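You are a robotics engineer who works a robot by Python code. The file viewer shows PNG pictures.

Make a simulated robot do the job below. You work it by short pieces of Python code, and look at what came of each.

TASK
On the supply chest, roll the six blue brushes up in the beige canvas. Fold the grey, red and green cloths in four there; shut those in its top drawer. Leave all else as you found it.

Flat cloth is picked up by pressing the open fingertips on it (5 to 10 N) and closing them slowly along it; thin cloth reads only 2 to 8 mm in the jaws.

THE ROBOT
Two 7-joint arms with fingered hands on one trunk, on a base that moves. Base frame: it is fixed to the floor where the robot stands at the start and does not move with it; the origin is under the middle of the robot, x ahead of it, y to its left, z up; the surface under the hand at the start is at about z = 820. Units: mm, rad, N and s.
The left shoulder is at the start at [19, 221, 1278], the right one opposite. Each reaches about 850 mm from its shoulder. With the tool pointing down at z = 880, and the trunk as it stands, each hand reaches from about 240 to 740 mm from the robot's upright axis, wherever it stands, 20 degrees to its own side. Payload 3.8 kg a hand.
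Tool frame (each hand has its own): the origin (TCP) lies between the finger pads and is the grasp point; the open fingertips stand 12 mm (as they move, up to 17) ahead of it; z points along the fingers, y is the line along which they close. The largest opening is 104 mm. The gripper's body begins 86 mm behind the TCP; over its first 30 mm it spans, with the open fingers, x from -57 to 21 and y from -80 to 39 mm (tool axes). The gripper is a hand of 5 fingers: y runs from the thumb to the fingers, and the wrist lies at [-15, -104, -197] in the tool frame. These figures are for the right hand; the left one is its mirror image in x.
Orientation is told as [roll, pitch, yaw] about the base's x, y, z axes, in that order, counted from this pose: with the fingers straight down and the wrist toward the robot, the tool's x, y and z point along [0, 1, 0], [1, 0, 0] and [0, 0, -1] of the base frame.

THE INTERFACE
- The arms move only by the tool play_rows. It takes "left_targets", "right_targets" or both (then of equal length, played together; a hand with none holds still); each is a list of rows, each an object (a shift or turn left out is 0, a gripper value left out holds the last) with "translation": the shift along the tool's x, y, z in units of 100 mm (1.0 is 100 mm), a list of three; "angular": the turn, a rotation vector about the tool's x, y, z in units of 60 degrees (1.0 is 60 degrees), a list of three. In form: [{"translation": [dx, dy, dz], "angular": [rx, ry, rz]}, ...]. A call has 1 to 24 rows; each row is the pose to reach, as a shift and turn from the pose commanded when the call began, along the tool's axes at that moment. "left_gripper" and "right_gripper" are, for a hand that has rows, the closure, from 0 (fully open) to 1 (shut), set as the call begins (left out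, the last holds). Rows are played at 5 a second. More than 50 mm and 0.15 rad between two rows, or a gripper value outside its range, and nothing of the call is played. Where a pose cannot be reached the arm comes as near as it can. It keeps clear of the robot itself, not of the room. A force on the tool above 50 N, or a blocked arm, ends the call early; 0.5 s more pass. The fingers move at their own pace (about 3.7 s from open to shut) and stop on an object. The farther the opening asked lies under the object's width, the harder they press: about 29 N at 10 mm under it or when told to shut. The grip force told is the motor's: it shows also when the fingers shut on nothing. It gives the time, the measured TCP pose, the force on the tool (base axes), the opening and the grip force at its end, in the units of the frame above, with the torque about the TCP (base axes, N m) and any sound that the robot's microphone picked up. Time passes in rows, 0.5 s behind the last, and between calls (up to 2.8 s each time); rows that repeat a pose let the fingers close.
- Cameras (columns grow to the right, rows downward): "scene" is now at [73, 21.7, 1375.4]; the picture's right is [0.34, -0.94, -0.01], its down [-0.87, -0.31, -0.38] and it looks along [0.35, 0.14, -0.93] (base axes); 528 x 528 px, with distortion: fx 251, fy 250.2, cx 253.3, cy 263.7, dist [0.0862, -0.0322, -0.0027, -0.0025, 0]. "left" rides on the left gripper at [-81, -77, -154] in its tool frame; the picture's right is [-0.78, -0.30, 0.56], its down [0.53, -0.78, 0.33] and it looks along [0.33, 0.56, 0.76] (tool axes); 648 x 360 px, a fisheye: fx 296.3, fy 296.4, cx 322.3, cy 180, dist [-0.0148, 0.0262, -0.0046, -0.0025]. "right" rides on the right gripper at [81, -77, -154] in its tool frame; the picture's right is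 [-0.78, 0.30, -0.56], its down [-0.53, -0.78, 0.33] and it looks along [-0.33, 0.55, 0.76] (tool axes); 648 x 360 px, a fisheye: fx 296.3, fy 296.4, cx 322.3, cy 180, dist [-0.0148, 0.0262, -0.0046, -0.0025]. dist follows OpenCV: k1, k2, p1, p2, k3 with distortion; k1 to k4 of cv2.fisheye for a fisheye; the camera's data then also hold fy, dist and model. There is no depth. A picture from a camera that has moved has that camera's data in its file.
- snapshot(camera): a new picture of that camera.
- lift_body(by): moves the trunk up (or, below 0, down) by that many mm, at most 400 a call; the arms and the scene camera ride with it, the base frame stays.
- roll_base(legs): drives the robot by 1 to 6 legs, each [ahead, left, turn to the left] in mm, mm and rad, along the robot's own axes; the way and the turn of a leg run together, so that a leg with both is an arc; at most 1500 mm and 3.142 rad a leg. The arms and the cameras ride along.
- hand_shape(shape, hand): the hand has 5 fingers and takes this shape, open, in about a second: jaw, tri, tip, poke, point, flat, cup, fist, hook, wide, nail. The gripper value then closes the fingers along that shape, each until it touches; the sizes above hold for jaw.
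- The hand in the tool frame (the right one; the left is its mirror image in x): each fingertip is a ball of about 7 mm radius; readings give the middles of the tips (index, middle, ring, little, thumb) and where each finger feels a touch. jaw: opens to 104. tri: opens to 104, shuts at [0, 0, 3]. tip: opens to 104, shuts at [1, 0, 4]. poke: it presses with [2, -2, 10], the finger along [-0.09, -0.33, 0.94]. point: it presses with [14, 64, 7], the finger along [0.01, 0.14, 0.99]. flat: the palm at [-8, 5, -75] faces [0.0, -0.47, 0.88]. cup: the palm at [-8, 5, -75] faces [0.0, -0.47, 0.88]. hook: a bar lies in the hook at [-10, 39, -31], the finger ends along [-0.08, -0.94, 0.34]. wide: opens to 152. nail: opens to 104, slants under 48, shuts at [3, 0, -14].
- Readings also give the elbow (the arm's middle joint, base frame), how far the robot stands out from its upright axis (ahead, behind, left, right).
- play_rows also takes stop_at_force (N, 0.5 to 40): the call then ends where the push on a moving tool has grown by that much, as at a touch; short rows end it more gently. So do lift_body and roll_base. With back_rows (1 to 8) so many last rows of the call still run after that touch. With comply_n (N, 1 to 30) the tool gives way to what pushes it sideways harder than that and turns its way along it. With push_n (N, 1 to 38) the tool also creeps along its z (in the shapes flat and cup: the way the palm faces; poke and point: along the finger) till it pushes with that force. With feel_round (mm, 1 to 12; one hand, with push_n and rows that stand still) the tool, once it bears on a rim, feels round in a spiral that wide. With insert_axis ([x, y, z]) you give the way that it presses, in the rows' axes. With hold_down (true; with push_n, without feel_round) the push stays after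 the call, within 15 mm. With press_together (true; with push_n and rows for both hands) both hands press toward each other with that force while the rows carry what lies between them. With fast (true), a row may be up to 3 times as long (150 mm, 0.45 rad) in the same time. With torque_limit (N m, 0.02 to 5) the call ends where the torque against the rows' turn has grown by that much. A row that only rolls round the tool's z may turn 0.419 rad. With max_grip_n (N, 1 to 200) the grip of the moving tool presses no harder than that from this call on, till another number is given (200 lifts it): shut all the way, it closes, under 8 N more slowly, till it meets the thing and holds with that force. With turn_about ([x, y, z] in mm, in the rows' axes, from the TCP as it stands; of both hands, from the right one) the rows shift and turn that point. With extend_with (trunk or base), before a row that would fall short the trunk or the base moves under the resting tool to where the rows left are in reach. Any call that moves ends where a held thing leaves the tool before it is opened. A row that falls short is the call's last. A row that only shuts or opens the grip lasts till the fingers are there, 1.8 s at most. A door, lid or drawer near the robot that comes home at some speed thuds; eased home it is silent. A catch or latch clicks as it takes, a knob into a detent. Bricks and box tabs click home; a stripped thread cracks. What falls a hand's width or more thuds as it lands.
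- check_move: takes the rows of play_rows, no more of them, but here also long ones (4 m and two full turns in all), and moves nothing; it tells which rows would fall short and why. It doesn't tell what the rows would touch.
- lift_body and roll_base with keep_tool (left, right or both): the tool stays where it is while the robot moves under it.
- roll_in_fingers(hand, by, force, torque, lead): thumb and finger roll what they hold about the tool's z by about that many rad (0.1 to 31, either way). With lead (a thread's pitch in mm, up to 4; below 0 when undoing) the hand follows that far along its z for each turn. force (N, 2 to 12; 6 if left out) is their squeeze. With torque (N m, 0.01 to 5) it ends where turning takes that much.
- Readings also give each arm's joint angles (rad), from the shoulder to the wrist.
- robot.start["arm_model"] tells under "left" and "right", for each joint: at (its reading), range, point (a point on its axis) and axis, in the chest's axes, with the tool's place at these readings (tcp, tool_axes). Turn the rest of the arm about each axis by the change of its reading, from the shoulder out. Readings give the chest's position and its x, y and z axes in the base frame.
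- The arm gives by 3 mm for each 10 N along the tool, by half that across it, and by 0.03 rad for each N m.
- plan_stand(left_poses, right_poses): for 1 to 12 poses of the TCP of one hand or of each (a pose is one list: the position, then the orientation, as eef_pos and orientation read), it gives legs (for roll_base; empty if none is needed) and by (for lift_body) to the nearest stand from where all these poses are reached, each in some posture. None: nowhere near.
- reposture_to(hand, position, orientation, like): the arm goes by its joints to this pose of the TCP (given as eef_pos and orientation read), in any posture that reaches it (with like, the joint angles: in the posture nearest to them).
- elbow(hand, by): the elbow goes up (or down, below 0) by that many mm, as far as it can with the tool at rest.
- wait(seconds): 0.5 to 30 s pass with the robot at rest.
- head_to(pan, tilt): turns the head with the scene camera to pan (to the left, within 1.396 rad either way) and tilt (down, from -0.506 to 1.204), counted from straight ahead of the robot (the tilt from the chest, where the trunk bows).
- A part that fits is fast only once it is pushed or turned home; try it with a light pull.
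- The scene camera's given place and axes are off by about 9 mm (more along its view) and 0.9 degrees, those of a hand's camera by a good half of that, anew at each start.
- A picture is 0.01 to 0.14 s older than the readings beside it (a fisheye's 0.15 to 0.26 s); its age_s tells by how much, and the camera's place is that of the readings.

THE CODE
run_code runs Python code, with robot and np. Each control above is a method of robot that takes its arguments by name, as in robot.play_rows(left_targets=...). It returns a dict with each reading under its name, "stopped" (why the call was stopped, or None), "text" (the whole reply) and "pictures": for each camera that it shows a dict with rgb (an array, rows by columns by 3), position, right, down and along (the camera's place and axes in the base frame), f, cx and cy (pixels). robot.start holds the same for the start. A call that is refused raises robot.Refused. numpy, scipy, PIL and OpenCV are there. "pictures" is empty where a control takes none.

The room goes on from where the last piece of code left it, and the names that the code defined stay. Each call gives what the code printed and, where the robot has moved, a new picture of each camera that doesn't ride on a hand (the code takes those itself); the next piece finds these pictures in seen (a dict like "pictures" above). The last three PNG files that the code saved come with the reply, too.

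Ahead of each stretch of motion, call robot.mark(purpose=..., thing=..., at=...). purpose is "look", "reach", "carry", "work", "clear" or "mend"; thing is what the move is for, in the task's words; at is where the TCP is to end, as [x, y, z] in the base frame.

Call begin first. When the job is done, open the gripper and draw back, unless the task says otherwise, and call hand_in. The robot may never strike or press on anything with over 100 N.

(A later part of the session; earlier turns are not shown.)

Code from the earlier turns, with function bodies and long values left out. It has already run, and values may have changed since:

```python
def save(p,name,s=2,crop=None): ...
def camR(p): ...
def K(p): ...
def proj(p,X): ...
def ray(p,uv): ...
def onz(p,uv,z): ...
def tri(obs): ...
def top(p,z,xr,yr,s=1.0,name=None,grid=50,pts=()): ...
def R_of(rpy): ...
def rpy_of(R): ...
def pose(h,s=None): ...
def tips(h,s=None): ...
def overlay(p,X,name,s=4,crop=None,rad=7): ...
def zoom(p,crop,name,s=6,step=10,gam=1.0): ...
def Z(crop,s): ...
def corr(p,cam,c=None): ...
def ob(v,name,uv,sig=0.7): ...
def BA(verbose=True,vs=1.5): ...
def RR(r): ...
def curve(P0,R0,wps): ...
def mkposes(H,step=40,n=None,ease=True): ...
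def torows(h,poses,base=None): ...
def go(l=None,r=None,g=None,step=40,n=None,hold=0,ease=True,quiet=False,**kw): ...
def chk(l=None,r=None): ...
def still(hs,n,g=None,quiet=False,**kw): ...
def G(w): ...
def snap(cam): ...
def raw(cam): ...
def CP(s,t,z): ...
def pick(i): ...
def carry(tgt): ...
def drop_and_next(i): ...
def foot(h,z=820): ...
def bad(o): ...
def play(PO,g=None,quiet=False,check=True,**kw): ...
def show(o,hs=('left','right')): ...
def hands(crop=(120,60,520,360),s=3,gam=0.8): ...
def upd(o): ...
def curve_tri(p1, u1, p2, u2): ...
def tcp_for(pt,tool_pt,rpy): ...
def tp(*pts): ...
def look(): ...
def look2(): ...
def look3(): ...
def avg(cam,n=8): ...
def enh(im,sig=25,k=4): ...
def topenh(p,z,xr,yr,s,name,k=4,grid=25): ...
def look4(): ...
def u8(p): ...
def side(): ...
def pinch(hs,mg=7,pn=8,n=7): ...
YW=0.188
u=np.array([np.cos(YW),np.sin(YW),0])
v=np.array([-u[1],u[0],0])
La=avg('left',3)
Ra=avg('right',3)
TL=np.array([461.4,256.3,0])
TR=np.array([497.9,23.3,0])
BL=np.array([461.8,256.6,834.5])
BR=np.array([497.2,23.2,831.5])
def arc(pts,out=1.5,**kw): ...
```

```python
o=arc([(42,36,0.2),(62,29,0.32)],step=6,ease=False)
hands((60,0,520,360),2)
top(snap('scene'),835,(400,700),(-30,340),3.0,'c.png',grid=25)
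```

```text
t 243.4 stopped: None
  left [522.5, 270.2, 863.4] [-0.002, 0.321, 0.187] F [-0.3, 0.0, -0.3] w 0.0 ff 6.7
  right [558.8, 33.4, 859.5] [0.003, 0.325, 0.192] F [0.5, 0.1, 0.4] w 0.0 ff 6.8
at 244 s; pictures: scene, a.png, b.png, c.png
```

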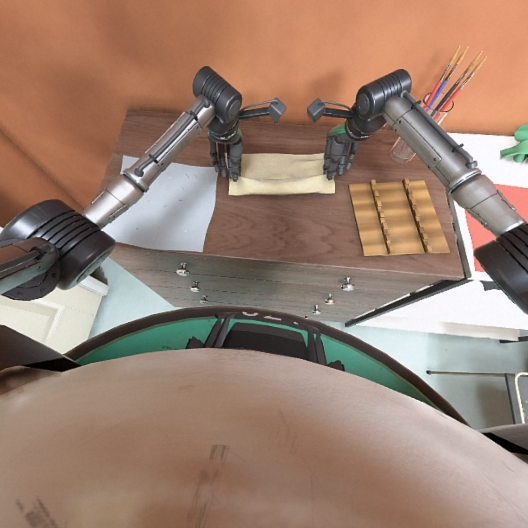

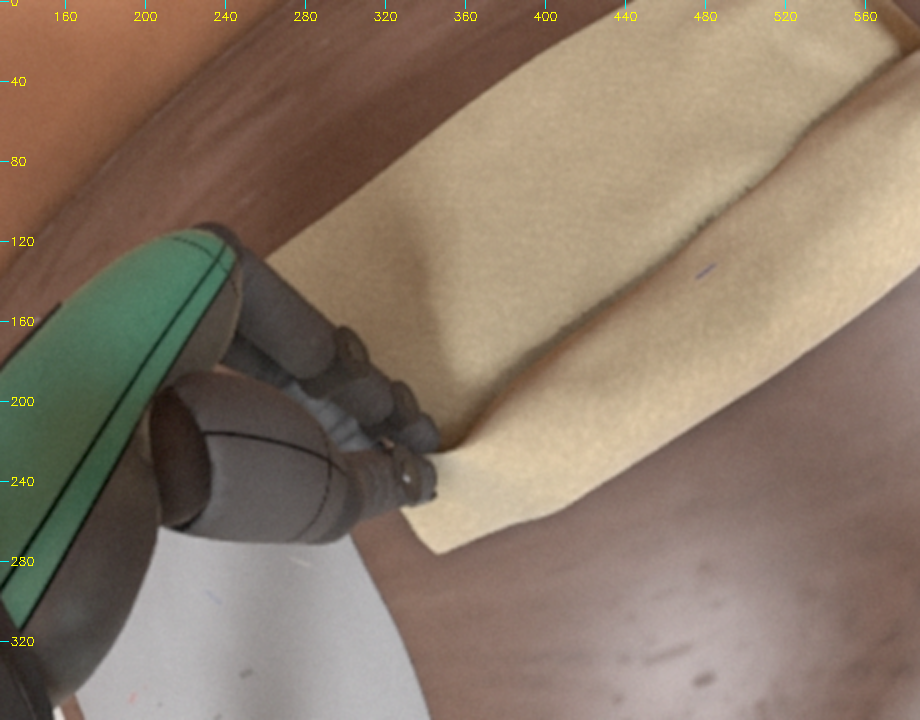

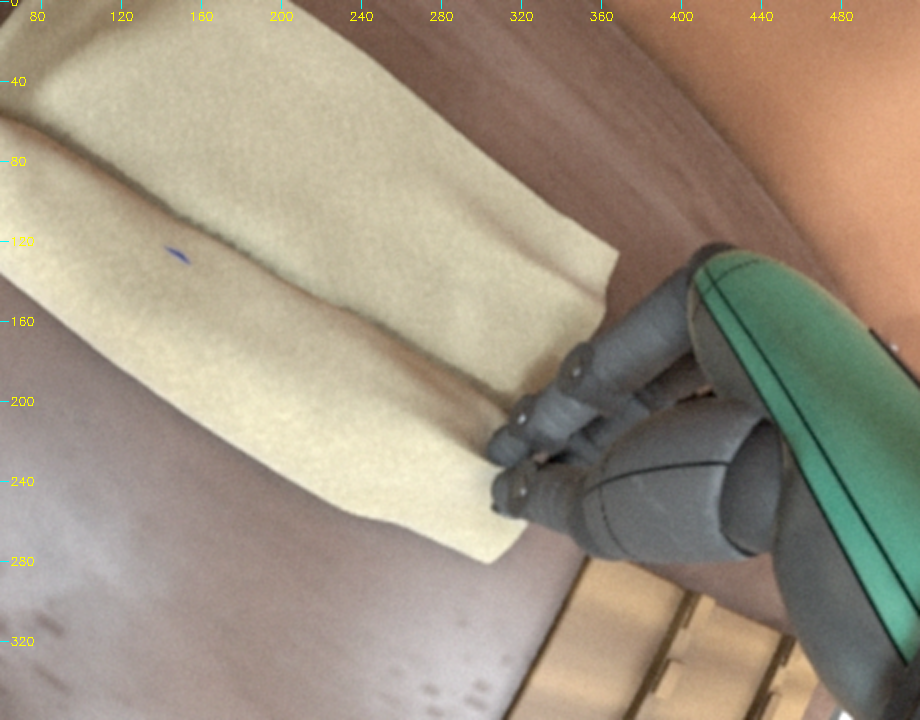

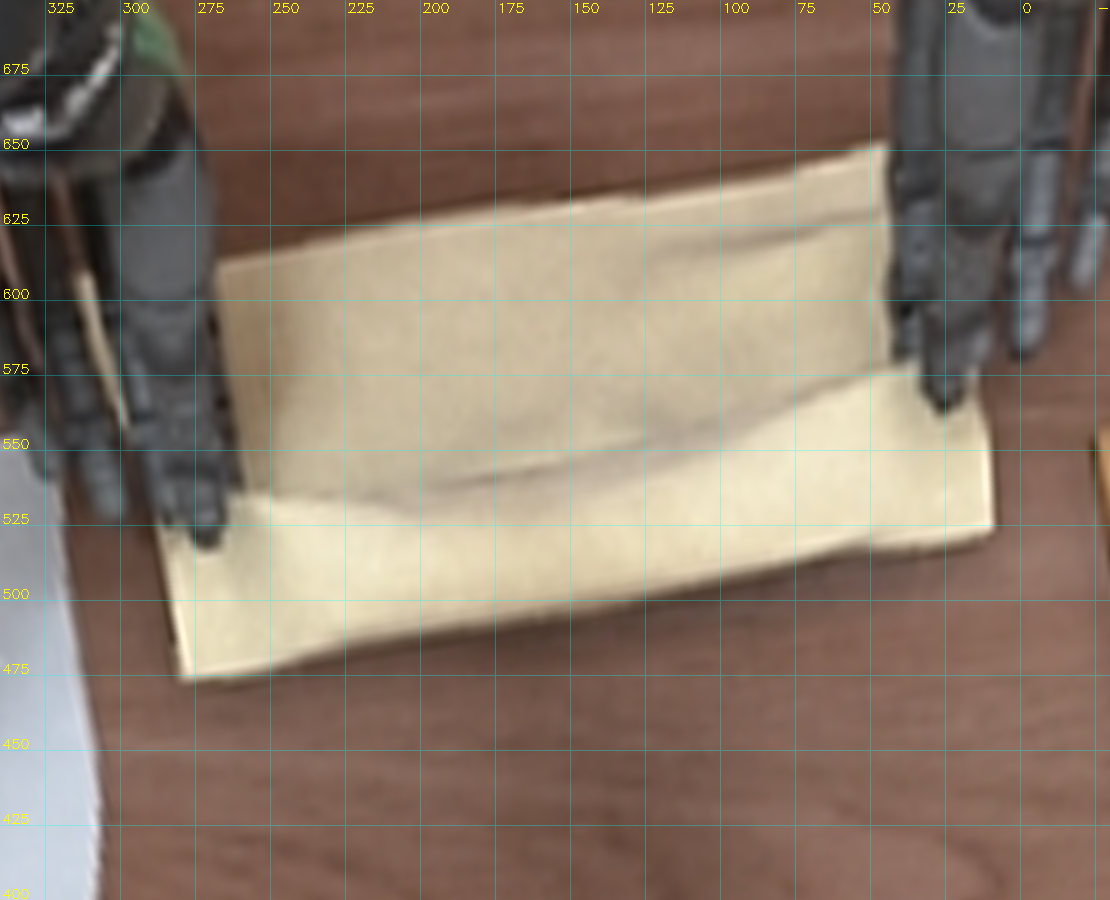

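```python
o=arc([(80,23,0.41),(98,13,0.5)],step=6,out=3,ease=False)
hands((60,0,520,360),2)
top(snap('scene'),835,(400,700),(-30,340),3.0,'c.png',grid=25)
```

```text
t 246.3 stopped: None
  left [557.3, 277.6, 847.3] [0.005, 0.499, 0.192] F [0.0, 0.2, -0.6] w 0.0 ff 6.6
  right [592.7, 38.0, 845.5] [-0.005, 0.499, 0.183] F [0.3, 0.4, 1.0] w 0.0 ff 6.8
at 246 s; pictures: scene, a.png, b.png, c.png
```

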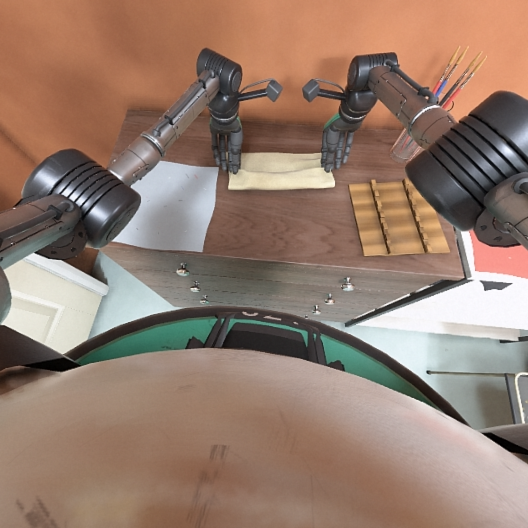

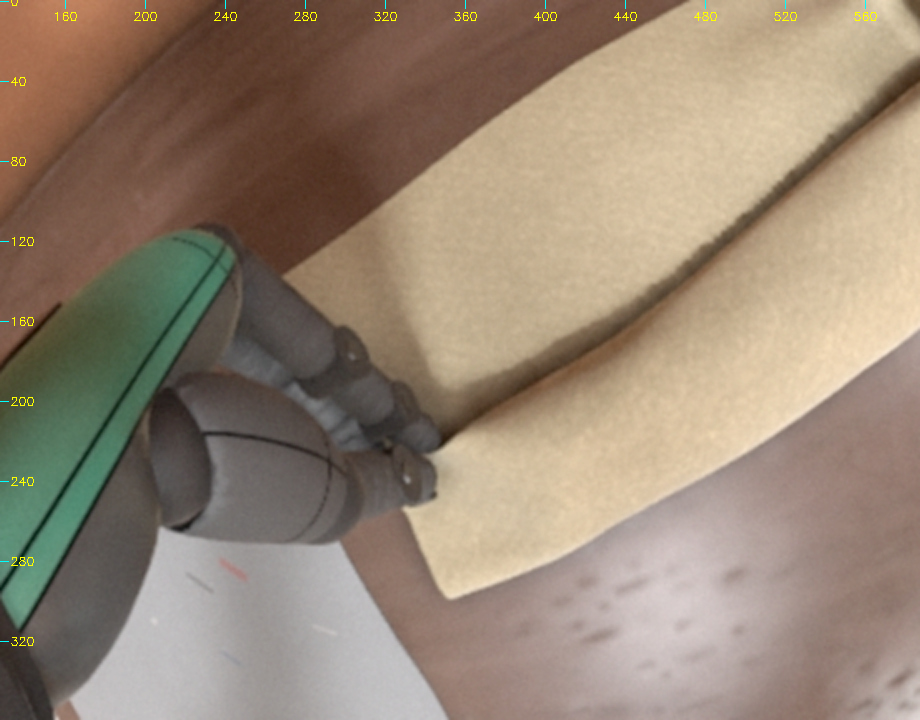

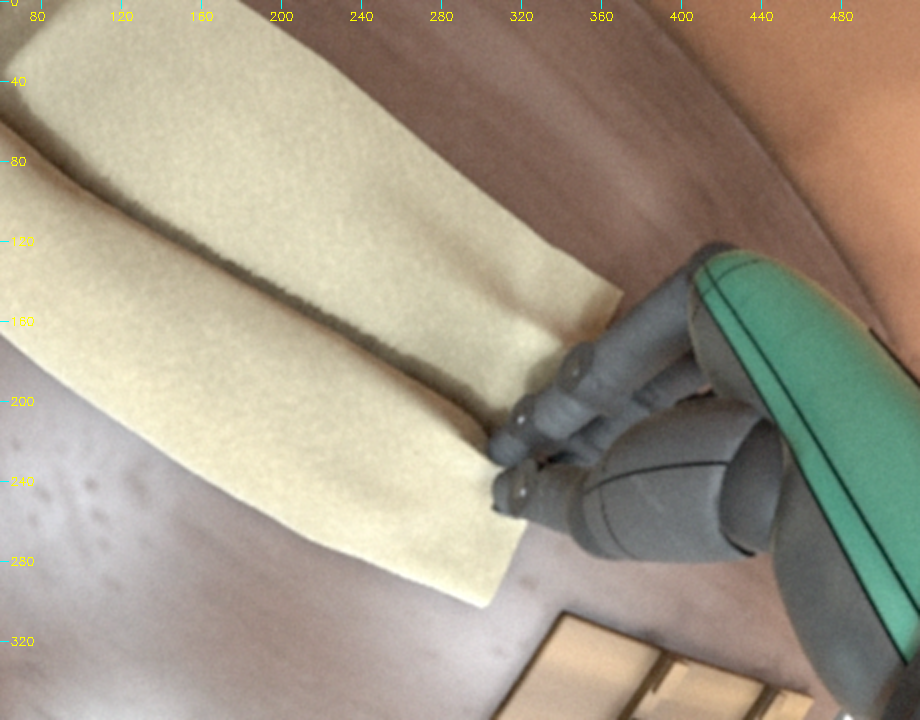

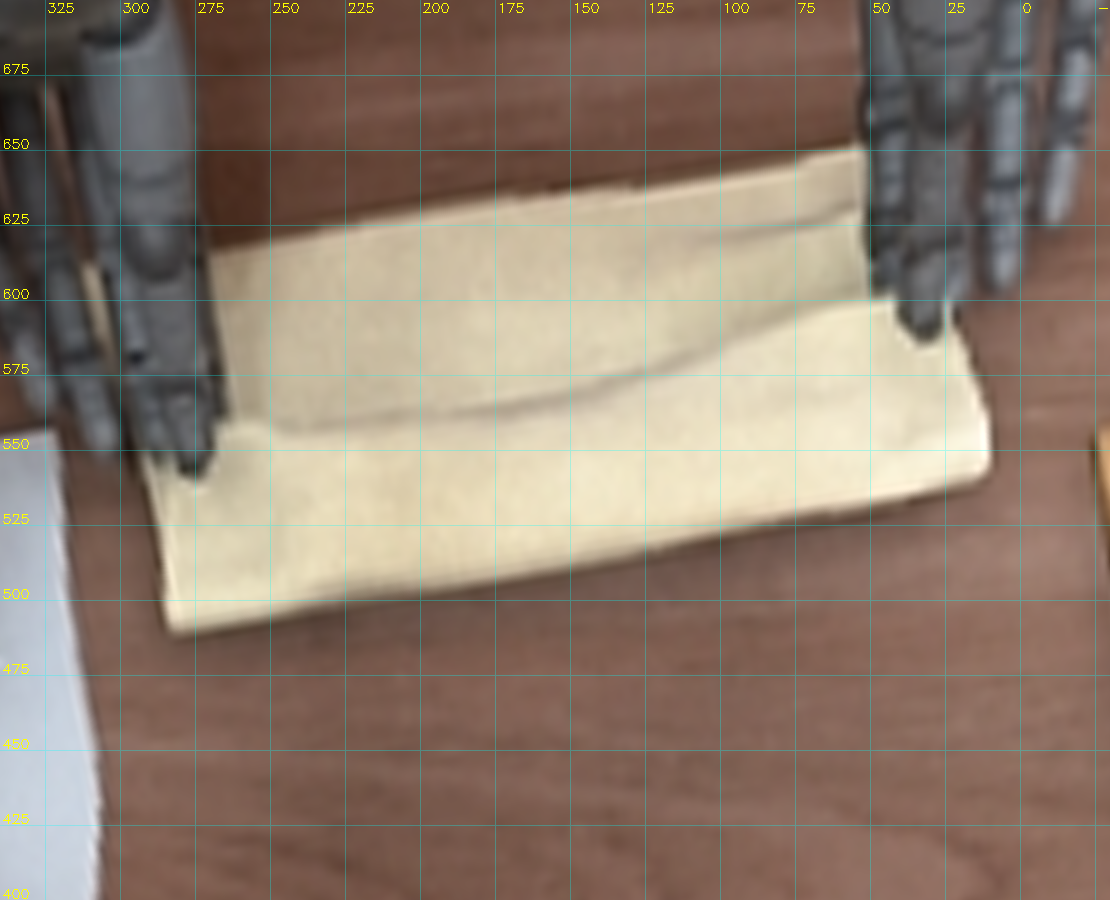

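```python
o=arc([(103,6,0.5)],n=2,out=3,ease=False,quiet=True)
o=arc([(108,7,0.48),(113,9,0.42)],n=4,out=3,ease=False,g=G(24),quiet=True)
robot.mark(purpose='reach',thing='rear fold of the beige canvas',at=[505,266,834])
o=arc([(114,30,0.33),(85,50,0.15),(50,42,0.0)],step=16,out=1)
La=avg('left',3); Ra=avg('right',3)
top(u8(La),828,(450,650),(150,350),5,'a.png',grid=10)
top(u8(Ra),828,(490,690),(-40,160),5,'b.png',grid=10)
top(snap('scene'),828,(400,700),(-30,340),3.0,'c.png',grid=25)
```

```text
t 247.0 stopped: None
  left [559.9, 278.7, 843.8] [-0.003, 0.503, 0.19] F [-0.5, 0.1, -0.6] w 0.0 ff 7.3
  right [592.6, 37.9, 845.3] [-0.003, 0.499, 0.183] F [0.3, 0.4, 1.1] w 0.0 ff 7.2
  * right hand out of reach, approached as far as the arm can row 1 (row 1: the arm is stretched; short by 6.0 mm and 0.0 rad)
Traceback (most recent call last):
  File "code87", line 3, in <module>
    o=arc([(108,7,0.48),(113,9,0.42)],n=4,out=3,ease=False,g=G(24),quiet=True)
  File "code84", line 6, in arc
    return go(l=l,r=r,**kw)
  File "code7", line 56, in go
    return play(PO,g,quiet,**kw)
  File "code20", line 9, in play
    if 'short' in t or 'out of' in t: raise RuntimeError('check: '+t)
                                      ^^^^^^^^^^^^^^^^^^^^^^^^^^^^^^^
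RuntimeError: check: right hand would fall short: row 1, 2, 3 (row 1: the arm is stretched; short by 9.0 mm and 0.017 rad; another posture of the arm reaches the last pose; with extend_with the robot looks for a place from which the rows are in reach)
left fingertips at the last pose, as now bent (base frame): [[576.0, 274.0, 837.0], [571.0, 291.0, 838.0], [567.0, 308.0, 843.0], [570.0, 324.0, 854.0], [564.0, 279.0, 842.0]]
right fingertips at the last pose, as now bent (base frame): [[611.0, 49.0, 834.0], [611.0, 30.0, 836.0], [614.0, 15.0, 841.0], [623.0, 1.0, 851.0], [602.0, 40.0, 840.0]]
at 247 s; pictures: scene
```

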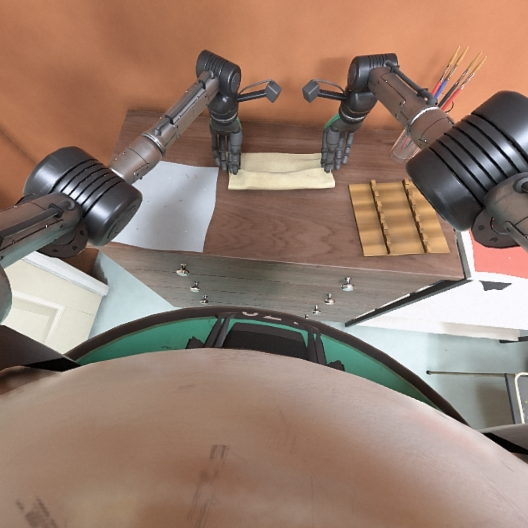

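```python
o=arc([(103,6,0.38)],n=2,out=3,ease=False,quiet=True)
o=arc([(108,7,0.33),(113,9,0.28)],n=4,out=3,ease=False,g=G(24),quiet=True)
robot.mark(purpose='reach',thing='rear fold of the beige canvas',at=[505,266,834])
o=arc([(114,30,0.22),(85,50,0.1),(50,42,0.0)],step=16,out=1)
La=avg('left',3); Ra=avg('right',3)
top(u8(La),828,(450,650),(150,350),5,'a.png',grid=10)
top(u8(Ra),828,(490,690),(-40,160),5,'b.png',grid=10)
top(snap('scene'),828,(400,700),(-30,340),3.0,'c.png',grid=25)
```

```text
t 251.3 stopped: None
  left [510.3, 268.0, 876.4] [-0.005, 0.003, 0.19] F [0.2, 0.3, -0.4] w 24.1 ff 0.1
  right [546.6, 31.4, 874.4] [-0.007, 0.0, 0.185] F [0.4, -0.3, -0.4] w 23.0 ff 0.0
at 251 s; pictures: scene, a.png, b.png, c.png
```

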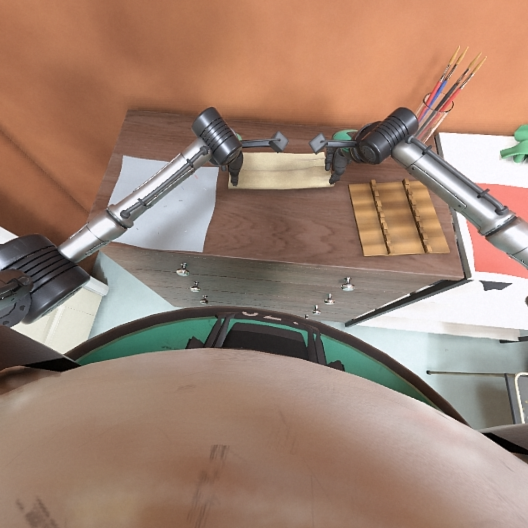

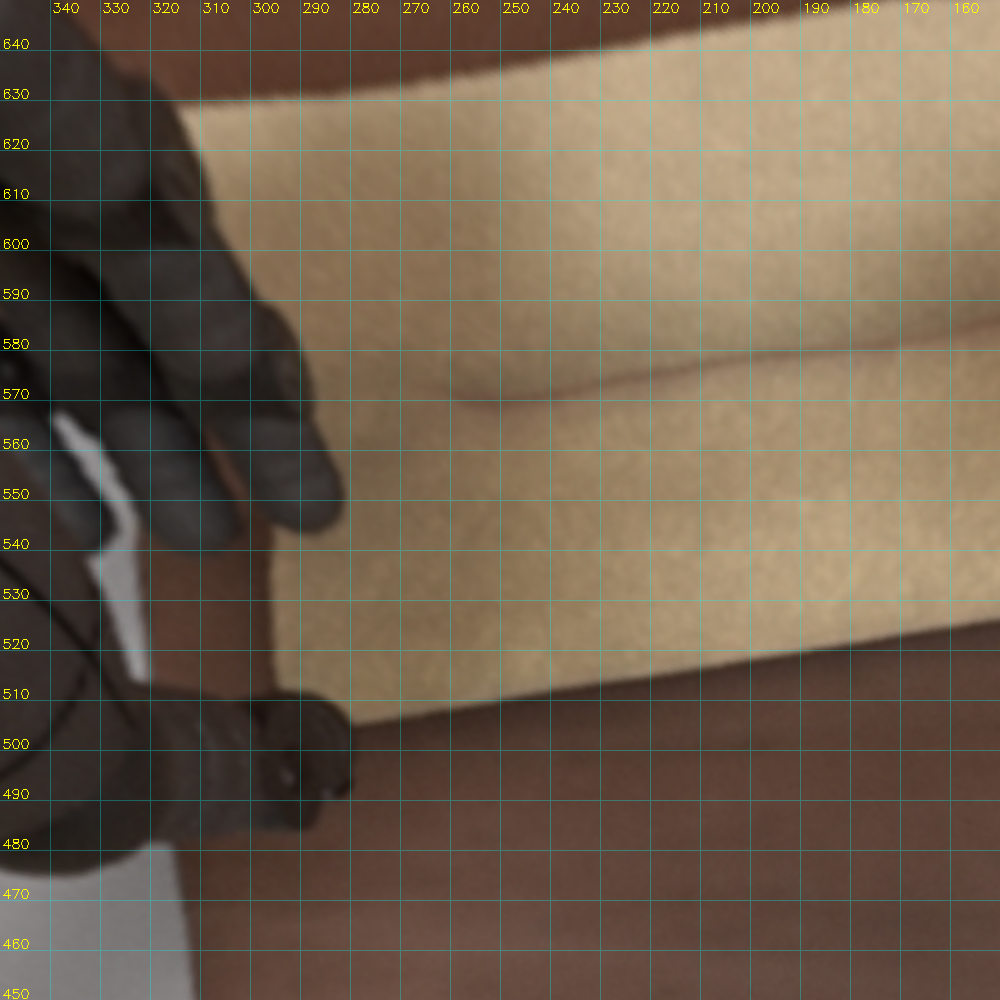

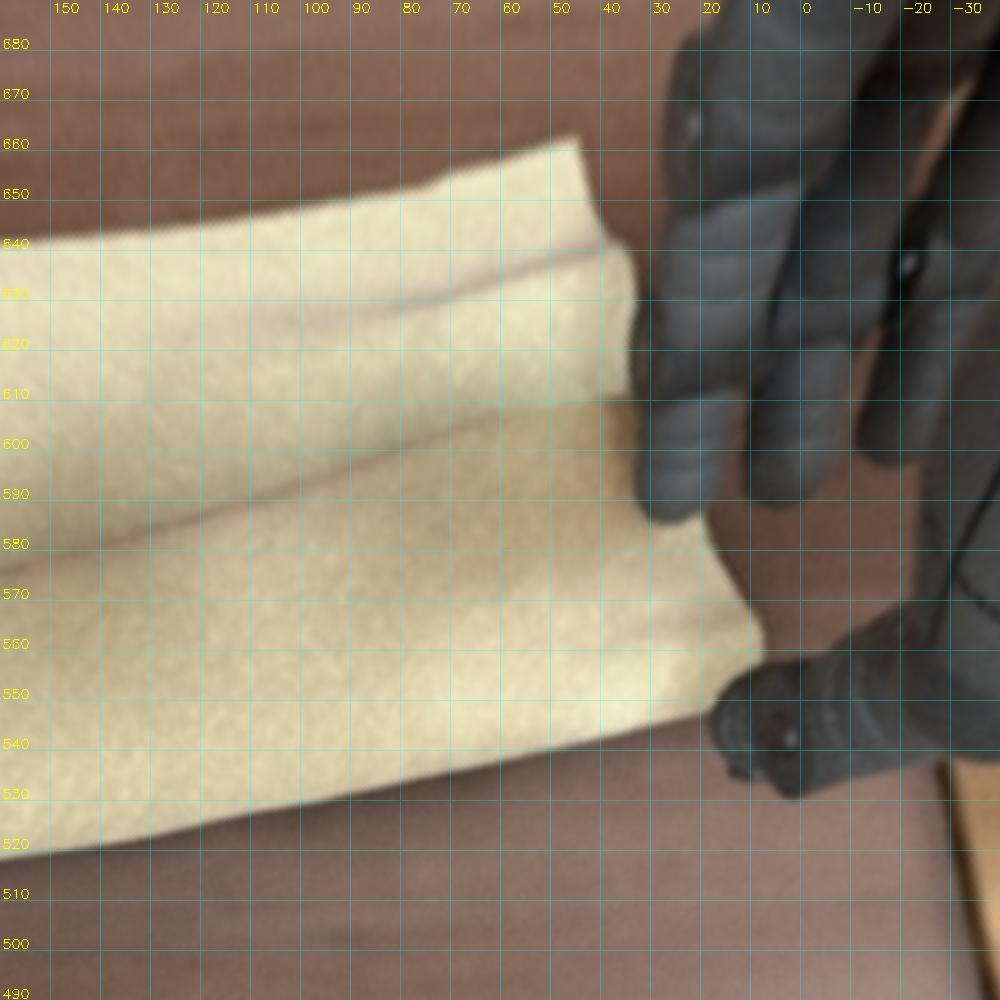

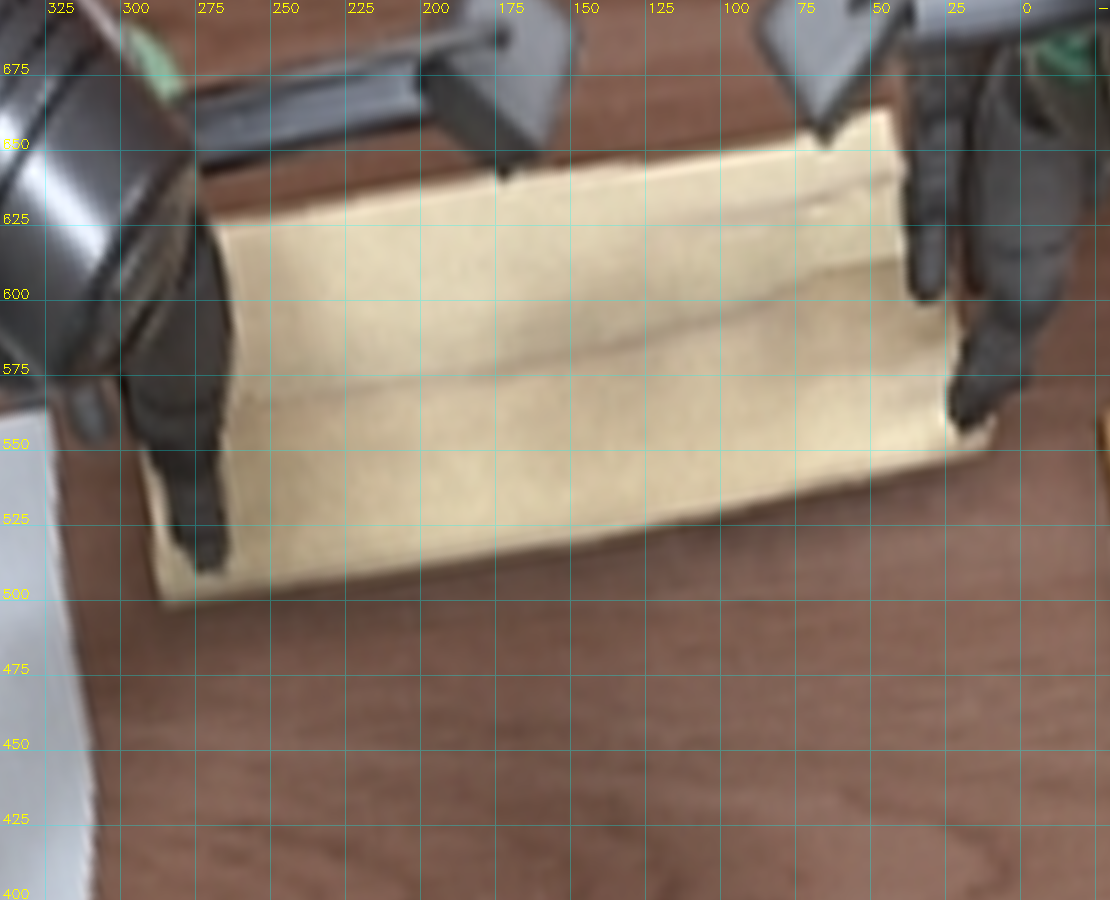

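```python
YW=0.175; u=np.array([np.cos(YW),np.sin(YW),0]); v=np.array([-u[1],u[0],0])
TL=np.array([513.6,273.3,0]); TR=np.array([553.1,29.3,0])
o=go(l=[(TL+[0,0,860],[0,0,YW]),(TL+[0,0,836],[0,0,YW])],r=[(TR+[0,0,858],[0,0.015,YW]),(TR+[0,0,834],[0,0.015,YW])],step=10)
hands((120,60,520,360),3)
```

```text
t 253.0 stopped: None
  left [513.6, 273.0, 836.3] [0.0, -0.002, 0.18] F [0.5, 0.2, 1.4] w 24.4 ff 0.1
  right [553.0, 29.8, 834.2] [0.004, 0.015, 0.176] F [0.4, -0.3, -0.2] w 23.0 ff 0.0
at 253 s; pictures: scene, a.png, b.png
```

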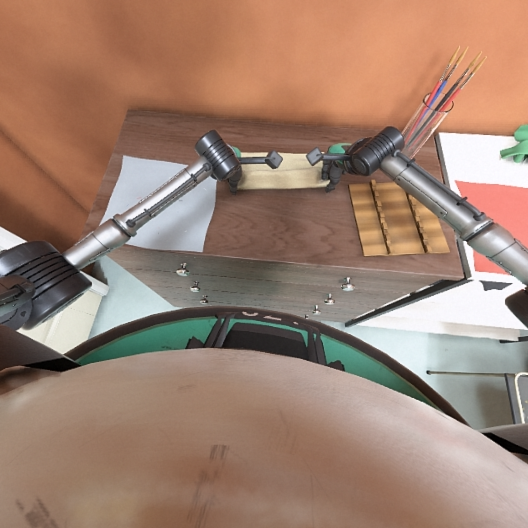

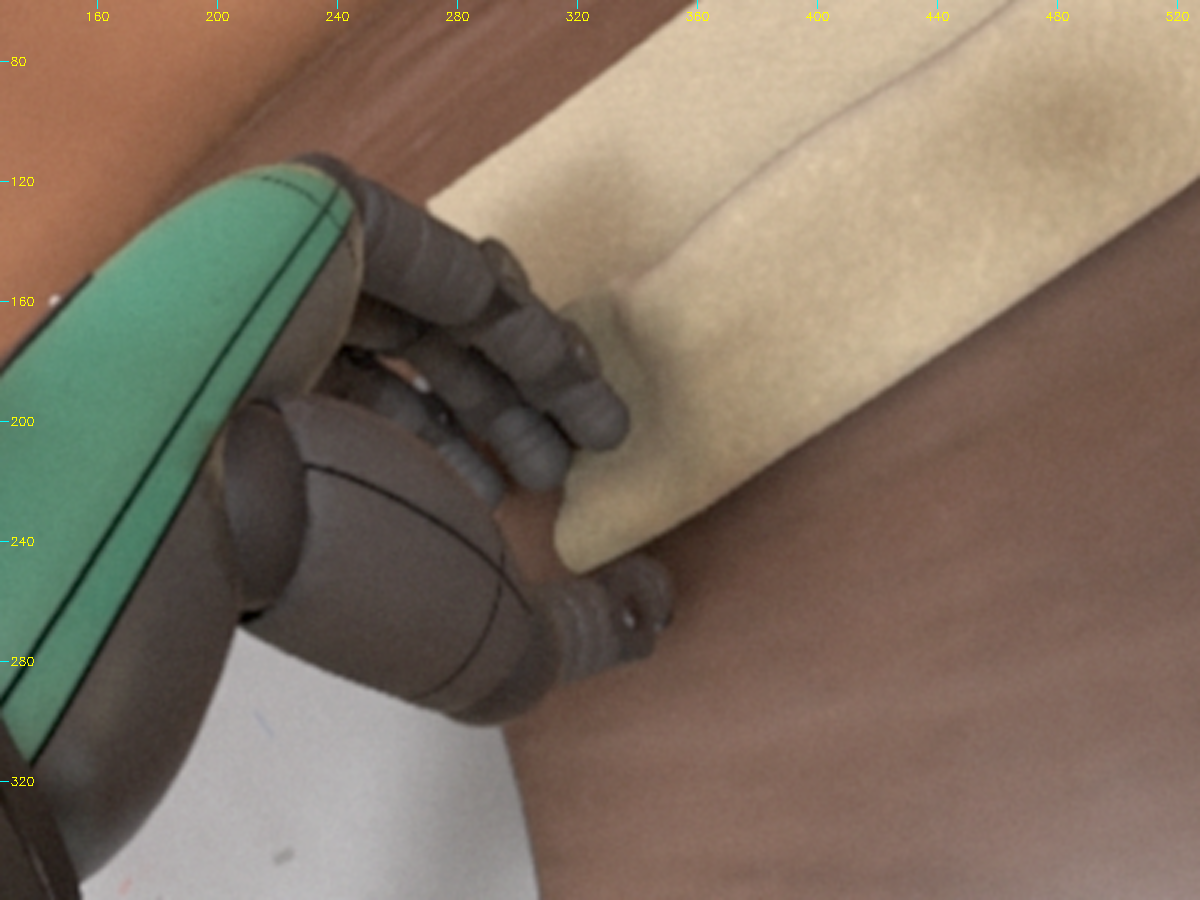

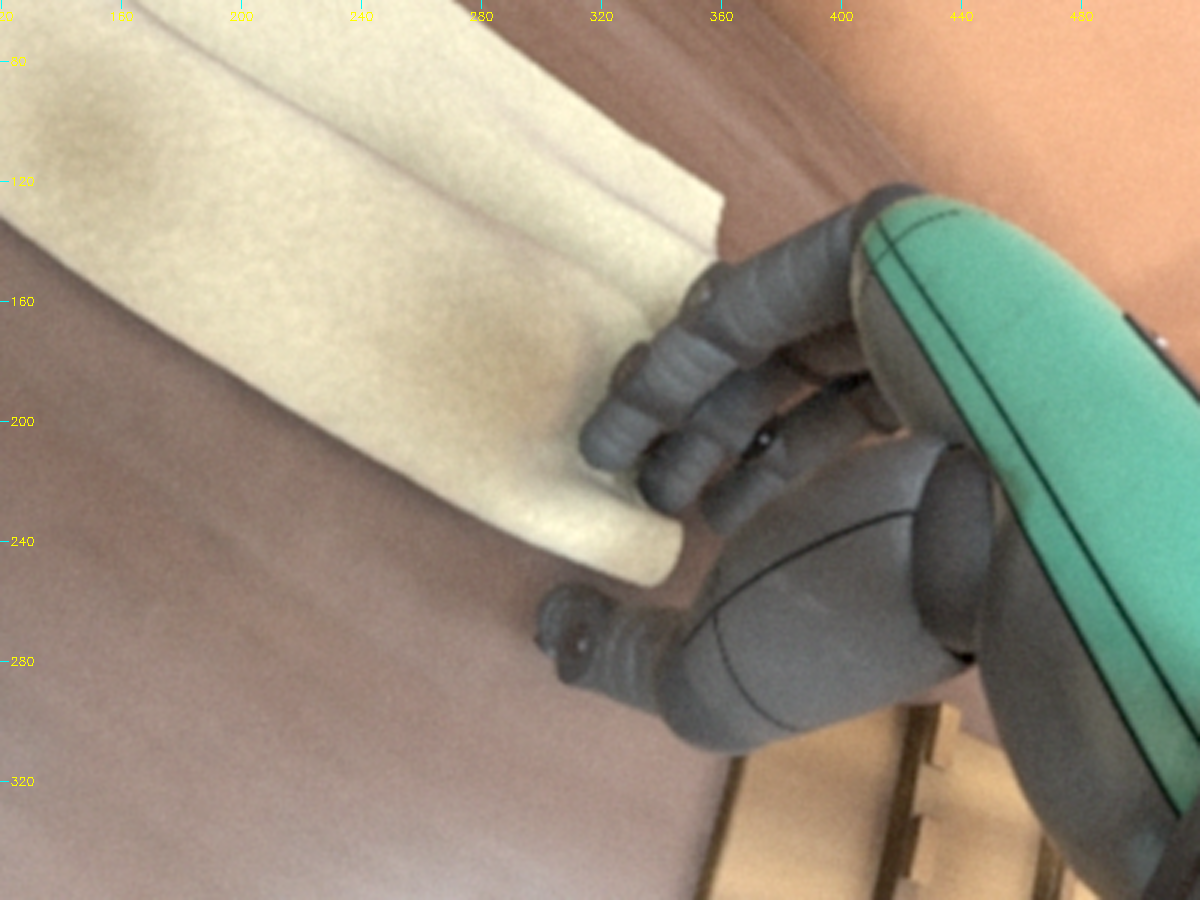

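```python
o=still(['left','right'],2,push_n=4,quiet=True)
o=still(['left','right'],6,g=1,push_n=4,max_grip_n=7)
BL=np.array([*pose('left')[0][:2],834.5]); BR=np.array([*pose('right')[0][:2],831.5])
robot.mark(purpose='work',thing='roll the brushes up in the beige canvas',at=(BL+u*105+[0,0,6]).tolist())
o=arc([(2,17,0.01),(9,31,0.03),(22,40,0.06),(42,41,0.1)],step=7)
hands((60,0,520,360),2)
top(snap('scene'),835,(430,730),(-30,340),3.0,'c.png',grid=25)
```

```text
t 256.6 stopped: None
  left [513.9, 273.3, 835.9] [0.0, -0.004, 0.18] F [1.0, 0.1, 3.6] w 0.0 ff 7.5
  right [552.9, 30.2, 833.0] [0.004, 0.014, 0.176] F [0.5, -0.5, 4.1] w 0.0 ff 6.8
  * left_mean force [0.97, 0.51, 3.79]
  * right_mean force [0.66, -0.23, 4.56]
t 259.7 stopped: None
  left [555.2, 281.9, 873.4] [0.002, 0.103, 0.173] F [-0.2, -0.6, -0.6] w 0.0 ff 7.4
  right [594.8, 35.9, 871.2] [0.0, 0.096, 0.178] F [0.2, 0.3, -0.4] w 0.0 ff 7.5
at 260 s; pictures: scene, a.png, b.png, c.png
```

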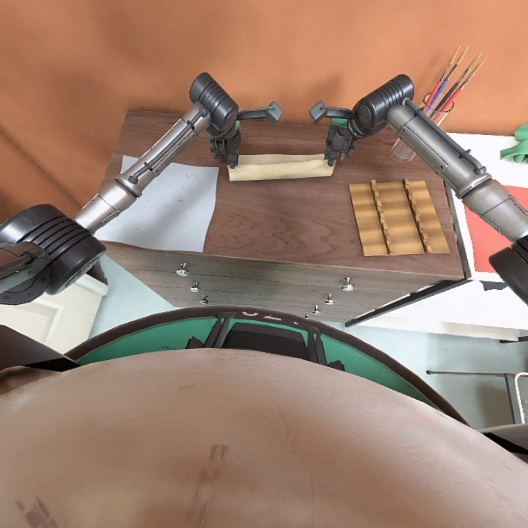

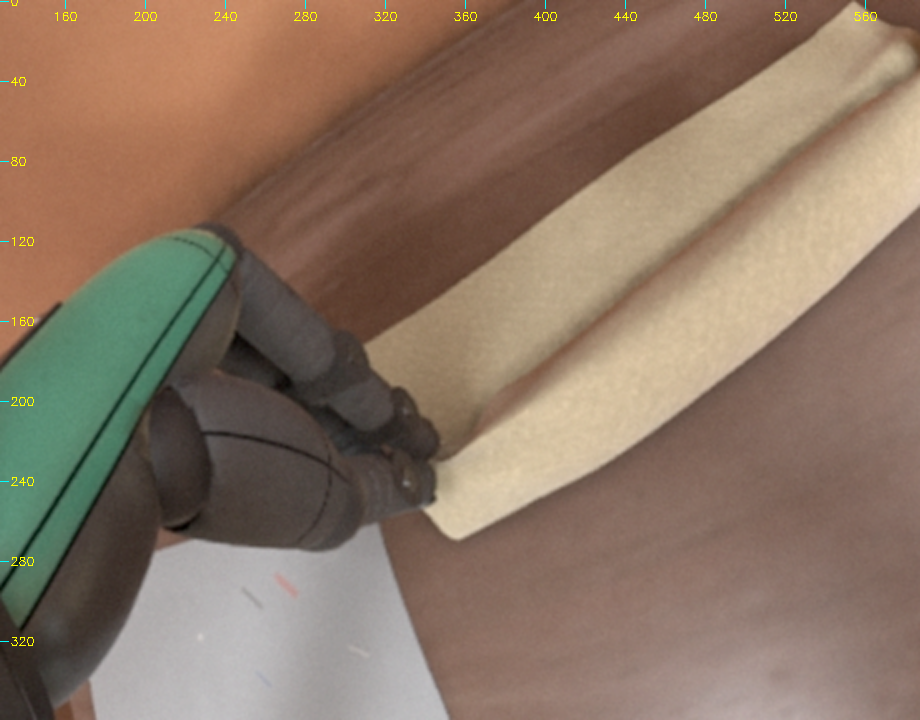

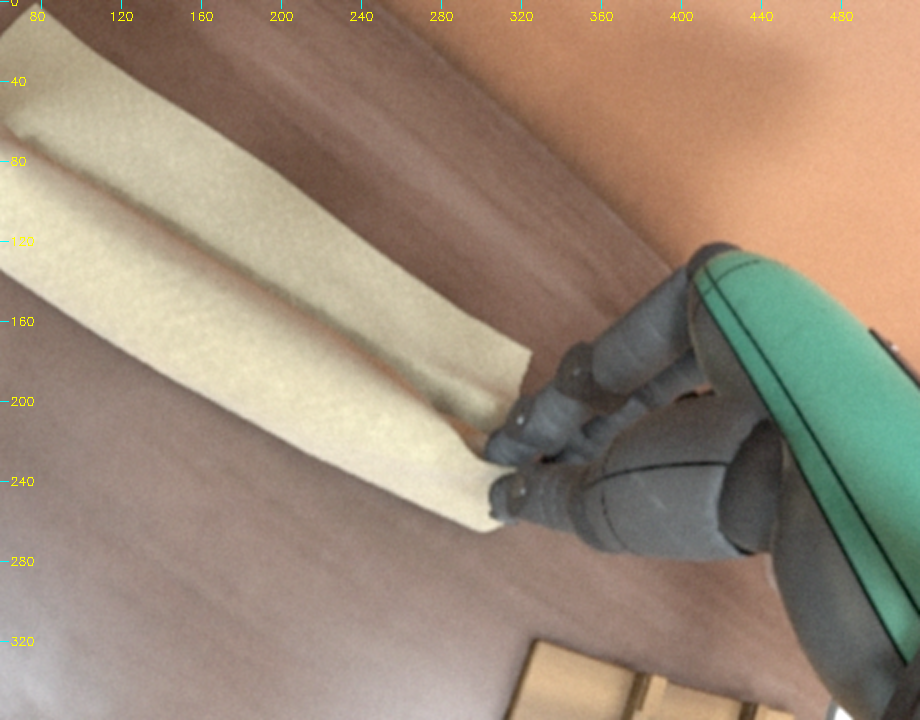

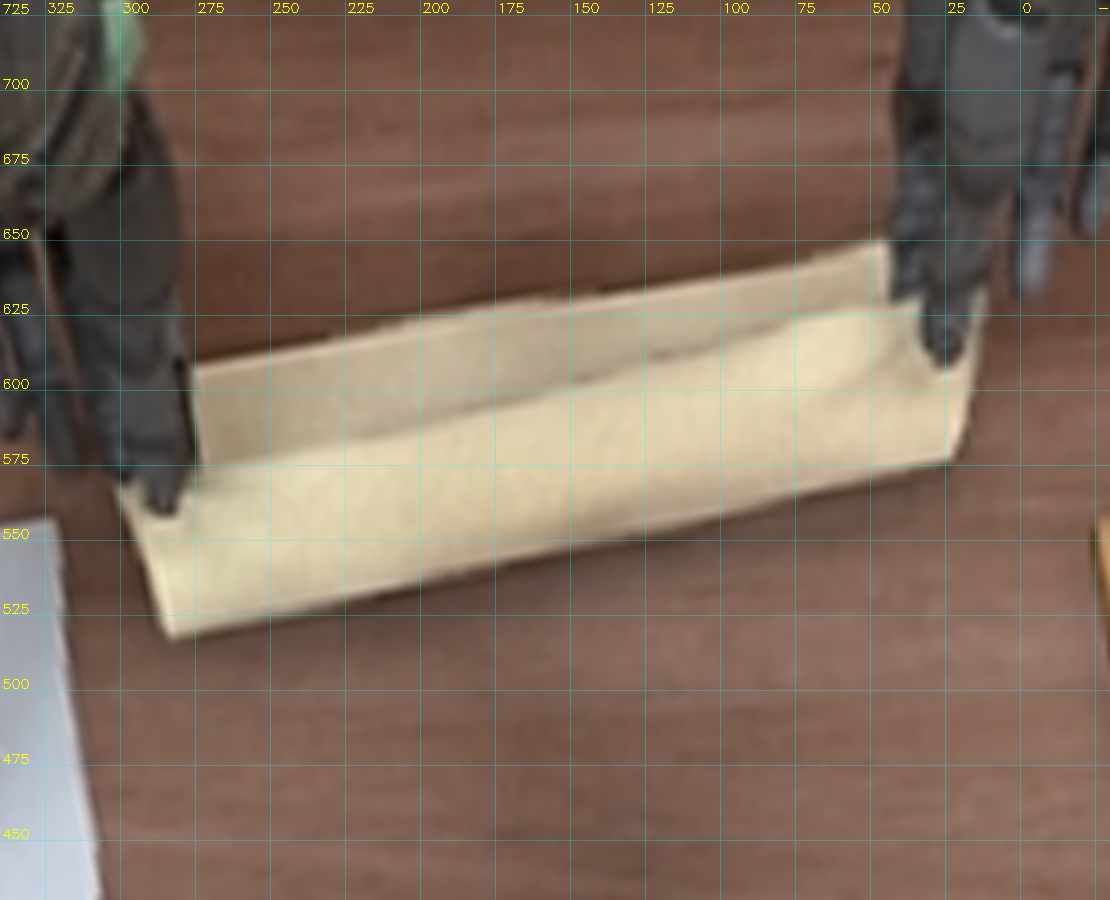

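```python
o=arc([(64,35,0.13),(86,24,0.15),(104,13,0.15),(114,7,0.14)],step=6,out=2.5,ease=False)
hands((60,0,520,360),2)
top(snap('scene'),835,(470,770),(-30,340),3.0,'c.png',grid=25)
```

```text
Traceback (most recent call last):
  File "code91", line 2, in <module>
    o=arc([(64,35,0.13),(86,24,0.15),(104,13,0.15),(114,7,0.14)],step=6,out=2.5,ease=False)
  File "code84", line 6, in arc
    return go(l=l,r=r,**kw)
  File "code7", line 56, in go
    return play(PO,g,quiet,**kw)
  File "code20", line 9, in play
    if 'short' in t or 'out of' in t: raise RuntimeError('check: '+t)
                                      ^^^^^^^^^^^^^^^^^^^^^^^^^^^^^^^
RuntimeError: check: right hand would fall short: row 14 (row 14: the arm is stretched; short by 4.0 mm and 0.0 rad; the last pose is in reach with the trunk moved by -100.0 mm; with extend_with the robot looks for a place from which the rows are in reach)
left fingertips at the last pose, as now bent (base frame): [[629.0, 289.0, 837.0], [624.0, 306.0, 837.0], [621.0, 323.0, 841.0], [621.0, 338.0, 853.0], [617.0, 294.0, 838.0]]
right fingertips at the last pose, as now bent (base frame): [[667.0, 56.0, 832.0], [670.0, 37.0, 832.0], [670.0, 20.0, 837.0], [676.0, 6.0, 849.0], [657.0, 46.0, 834.0]]
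at 260 s; pictures: scene
```

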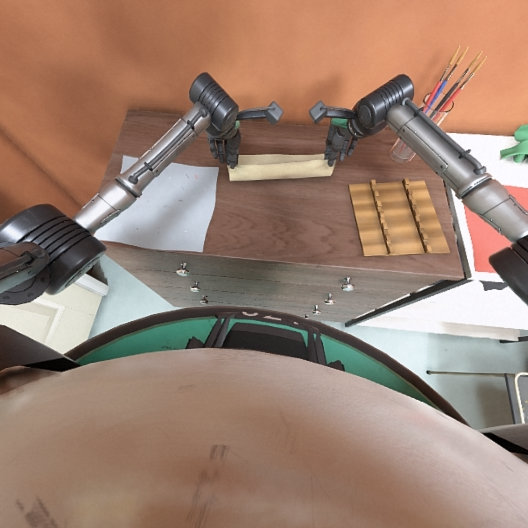

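```python
pts=[(64,35,0.11),(86,24,0.11),(104,13,0.10),(114,7,0.08)]
l=[(BL+u*(s+0.12*(s-42))+v*2.5+[0,0,h],[0,p+0.002*(s-42),YW]) for s,h,p in pts]
r=[(BR+u*s-v*2.5+[0,0,h],[0,p,YW]) for s,h,p in pts]
o=go(l=l,r=r,step=6,ease=False)
hands((60,0,520,360),2)
top(snap('scene'),835,(470,770),(-30,340),3.0,'c.png',grid=25)
```

```text
t 263.0 stopped: None
  left [633.9, 296.6, 841.7] [0.0, 0.222, 0.171] F [0.0, -1.0, -0.1] w 0.0 ff 6.9
  right [665.3, 48.1, 837.8] [0.001, 0.082, 0.173] F [-0.1, 0.8, 0.3] w 0.0 ff 6.9
at 263 s; pictures: scene, a.png, b.png, c.png
```

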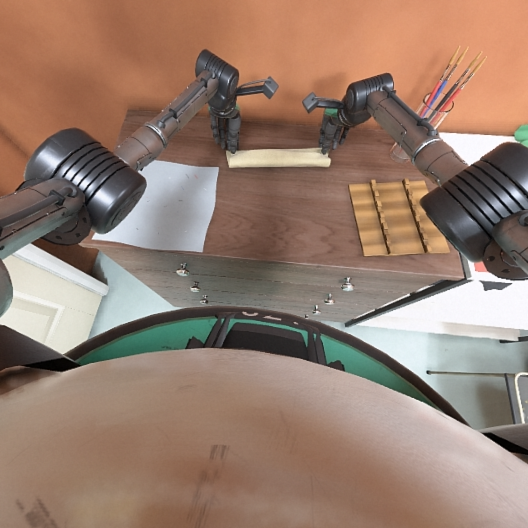

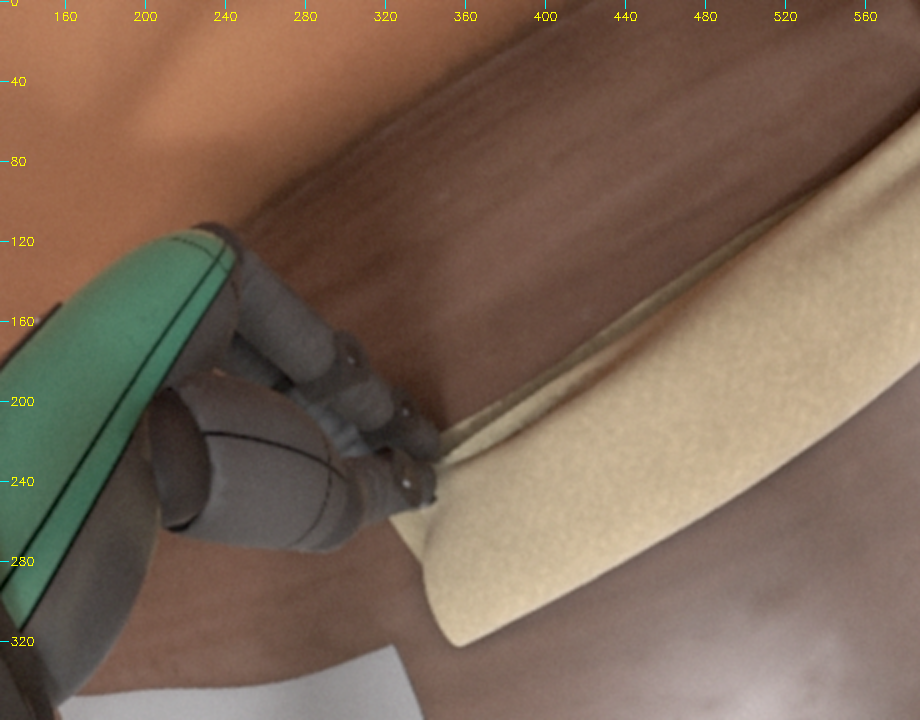

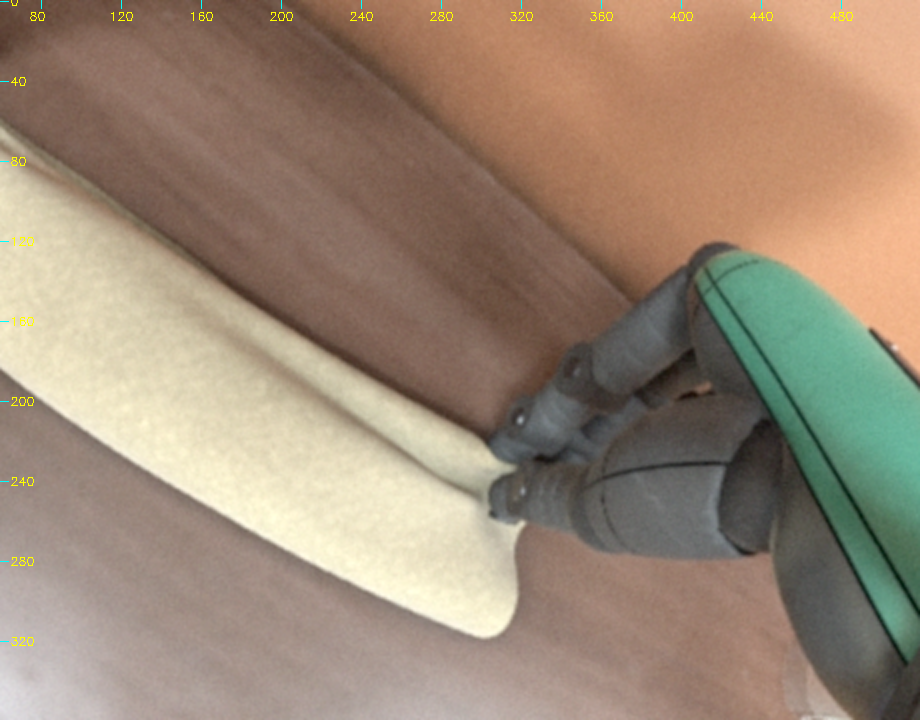

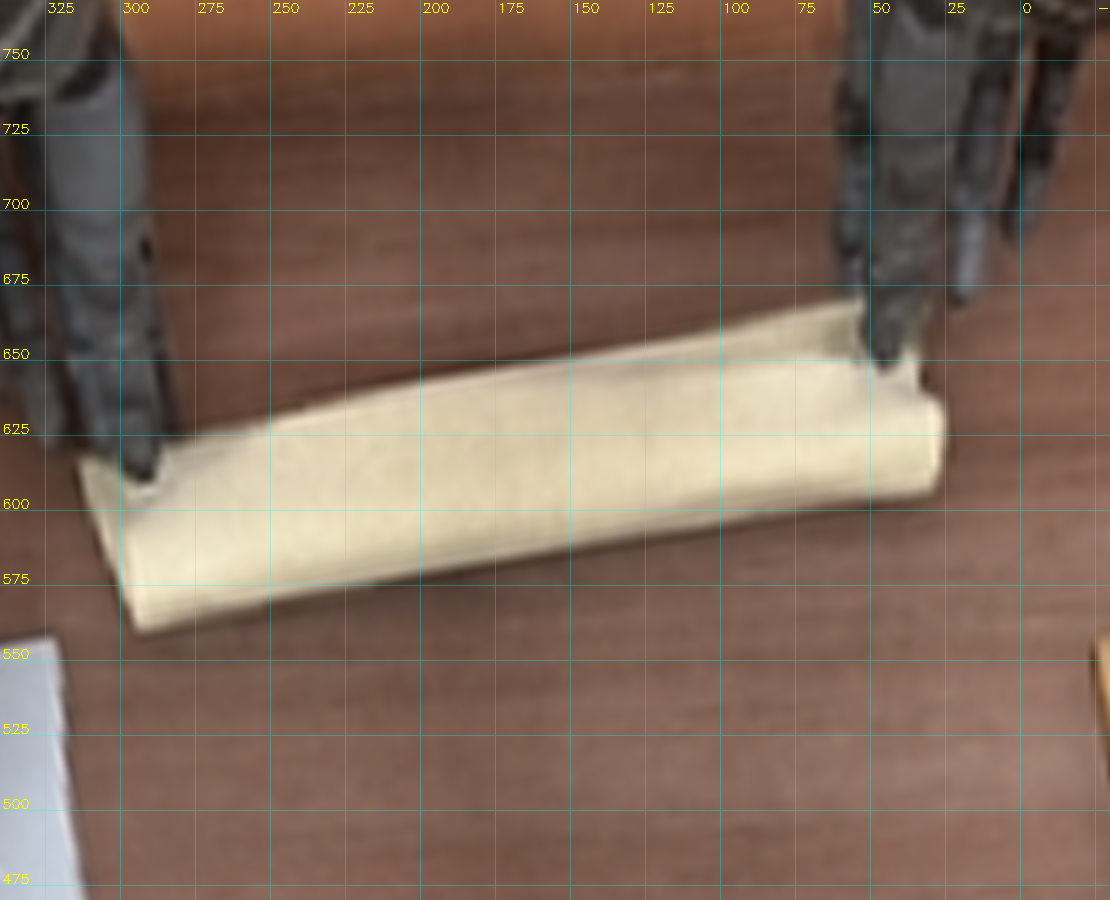

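```python
PL=pose('left')[0]; PR=pose('right')[0]
o=go(l=[([668,297,841],[0,0.08,0.06])],r=[([665,48,837.5],[0,0.06,0.08])],step=7,quiet=True)
robot.mark(purpose='clear',thing='beige canvas roll',at=[600,400,900])
o=go(l=[([674,297,842],[0,0.05,0.06])],r=[([671,48,839],[0,0.03,0.08])],n=4,g=G(24),quiet=True)
o=go(l=[([674,298,880],[0,0.02,0.05]),([620,345,905],[0,0,0.03])],r=[([670,46,880],[0,0.01,0.08]),([590,5,900],[0,0,0.3])],step=25)
S=avg('scene',5)
top(u8(S),830,(500,770),(-30,340),3.2,'a.png',grid=25)
hands((0,0,648,360),2)
zoom(raw('left'),(0,0,648,360),'b.png',2,40,1.0); zoom(raw('right'),(0,0,648,360),'c.png',2,40,1.0)
top(u8(S),830,(500,770),(-30,340),3.2,'a.png',grid=25)
```

```text
t 268.7 stopped: None
  left [619.5, 345.1, 904.9] [-0.002, 0.002, 0.035] F [0.2, 0.3, -0.5] w 23.9 ff 0.1
  right [589.8, 5.0, 900.3] [-0.009, 0.0, 0.293] F [0.3, -0.1, -0.3] w 24.9 ff 0.1
at 269 s; pictures: scene, b.png, c.png, a.png
```

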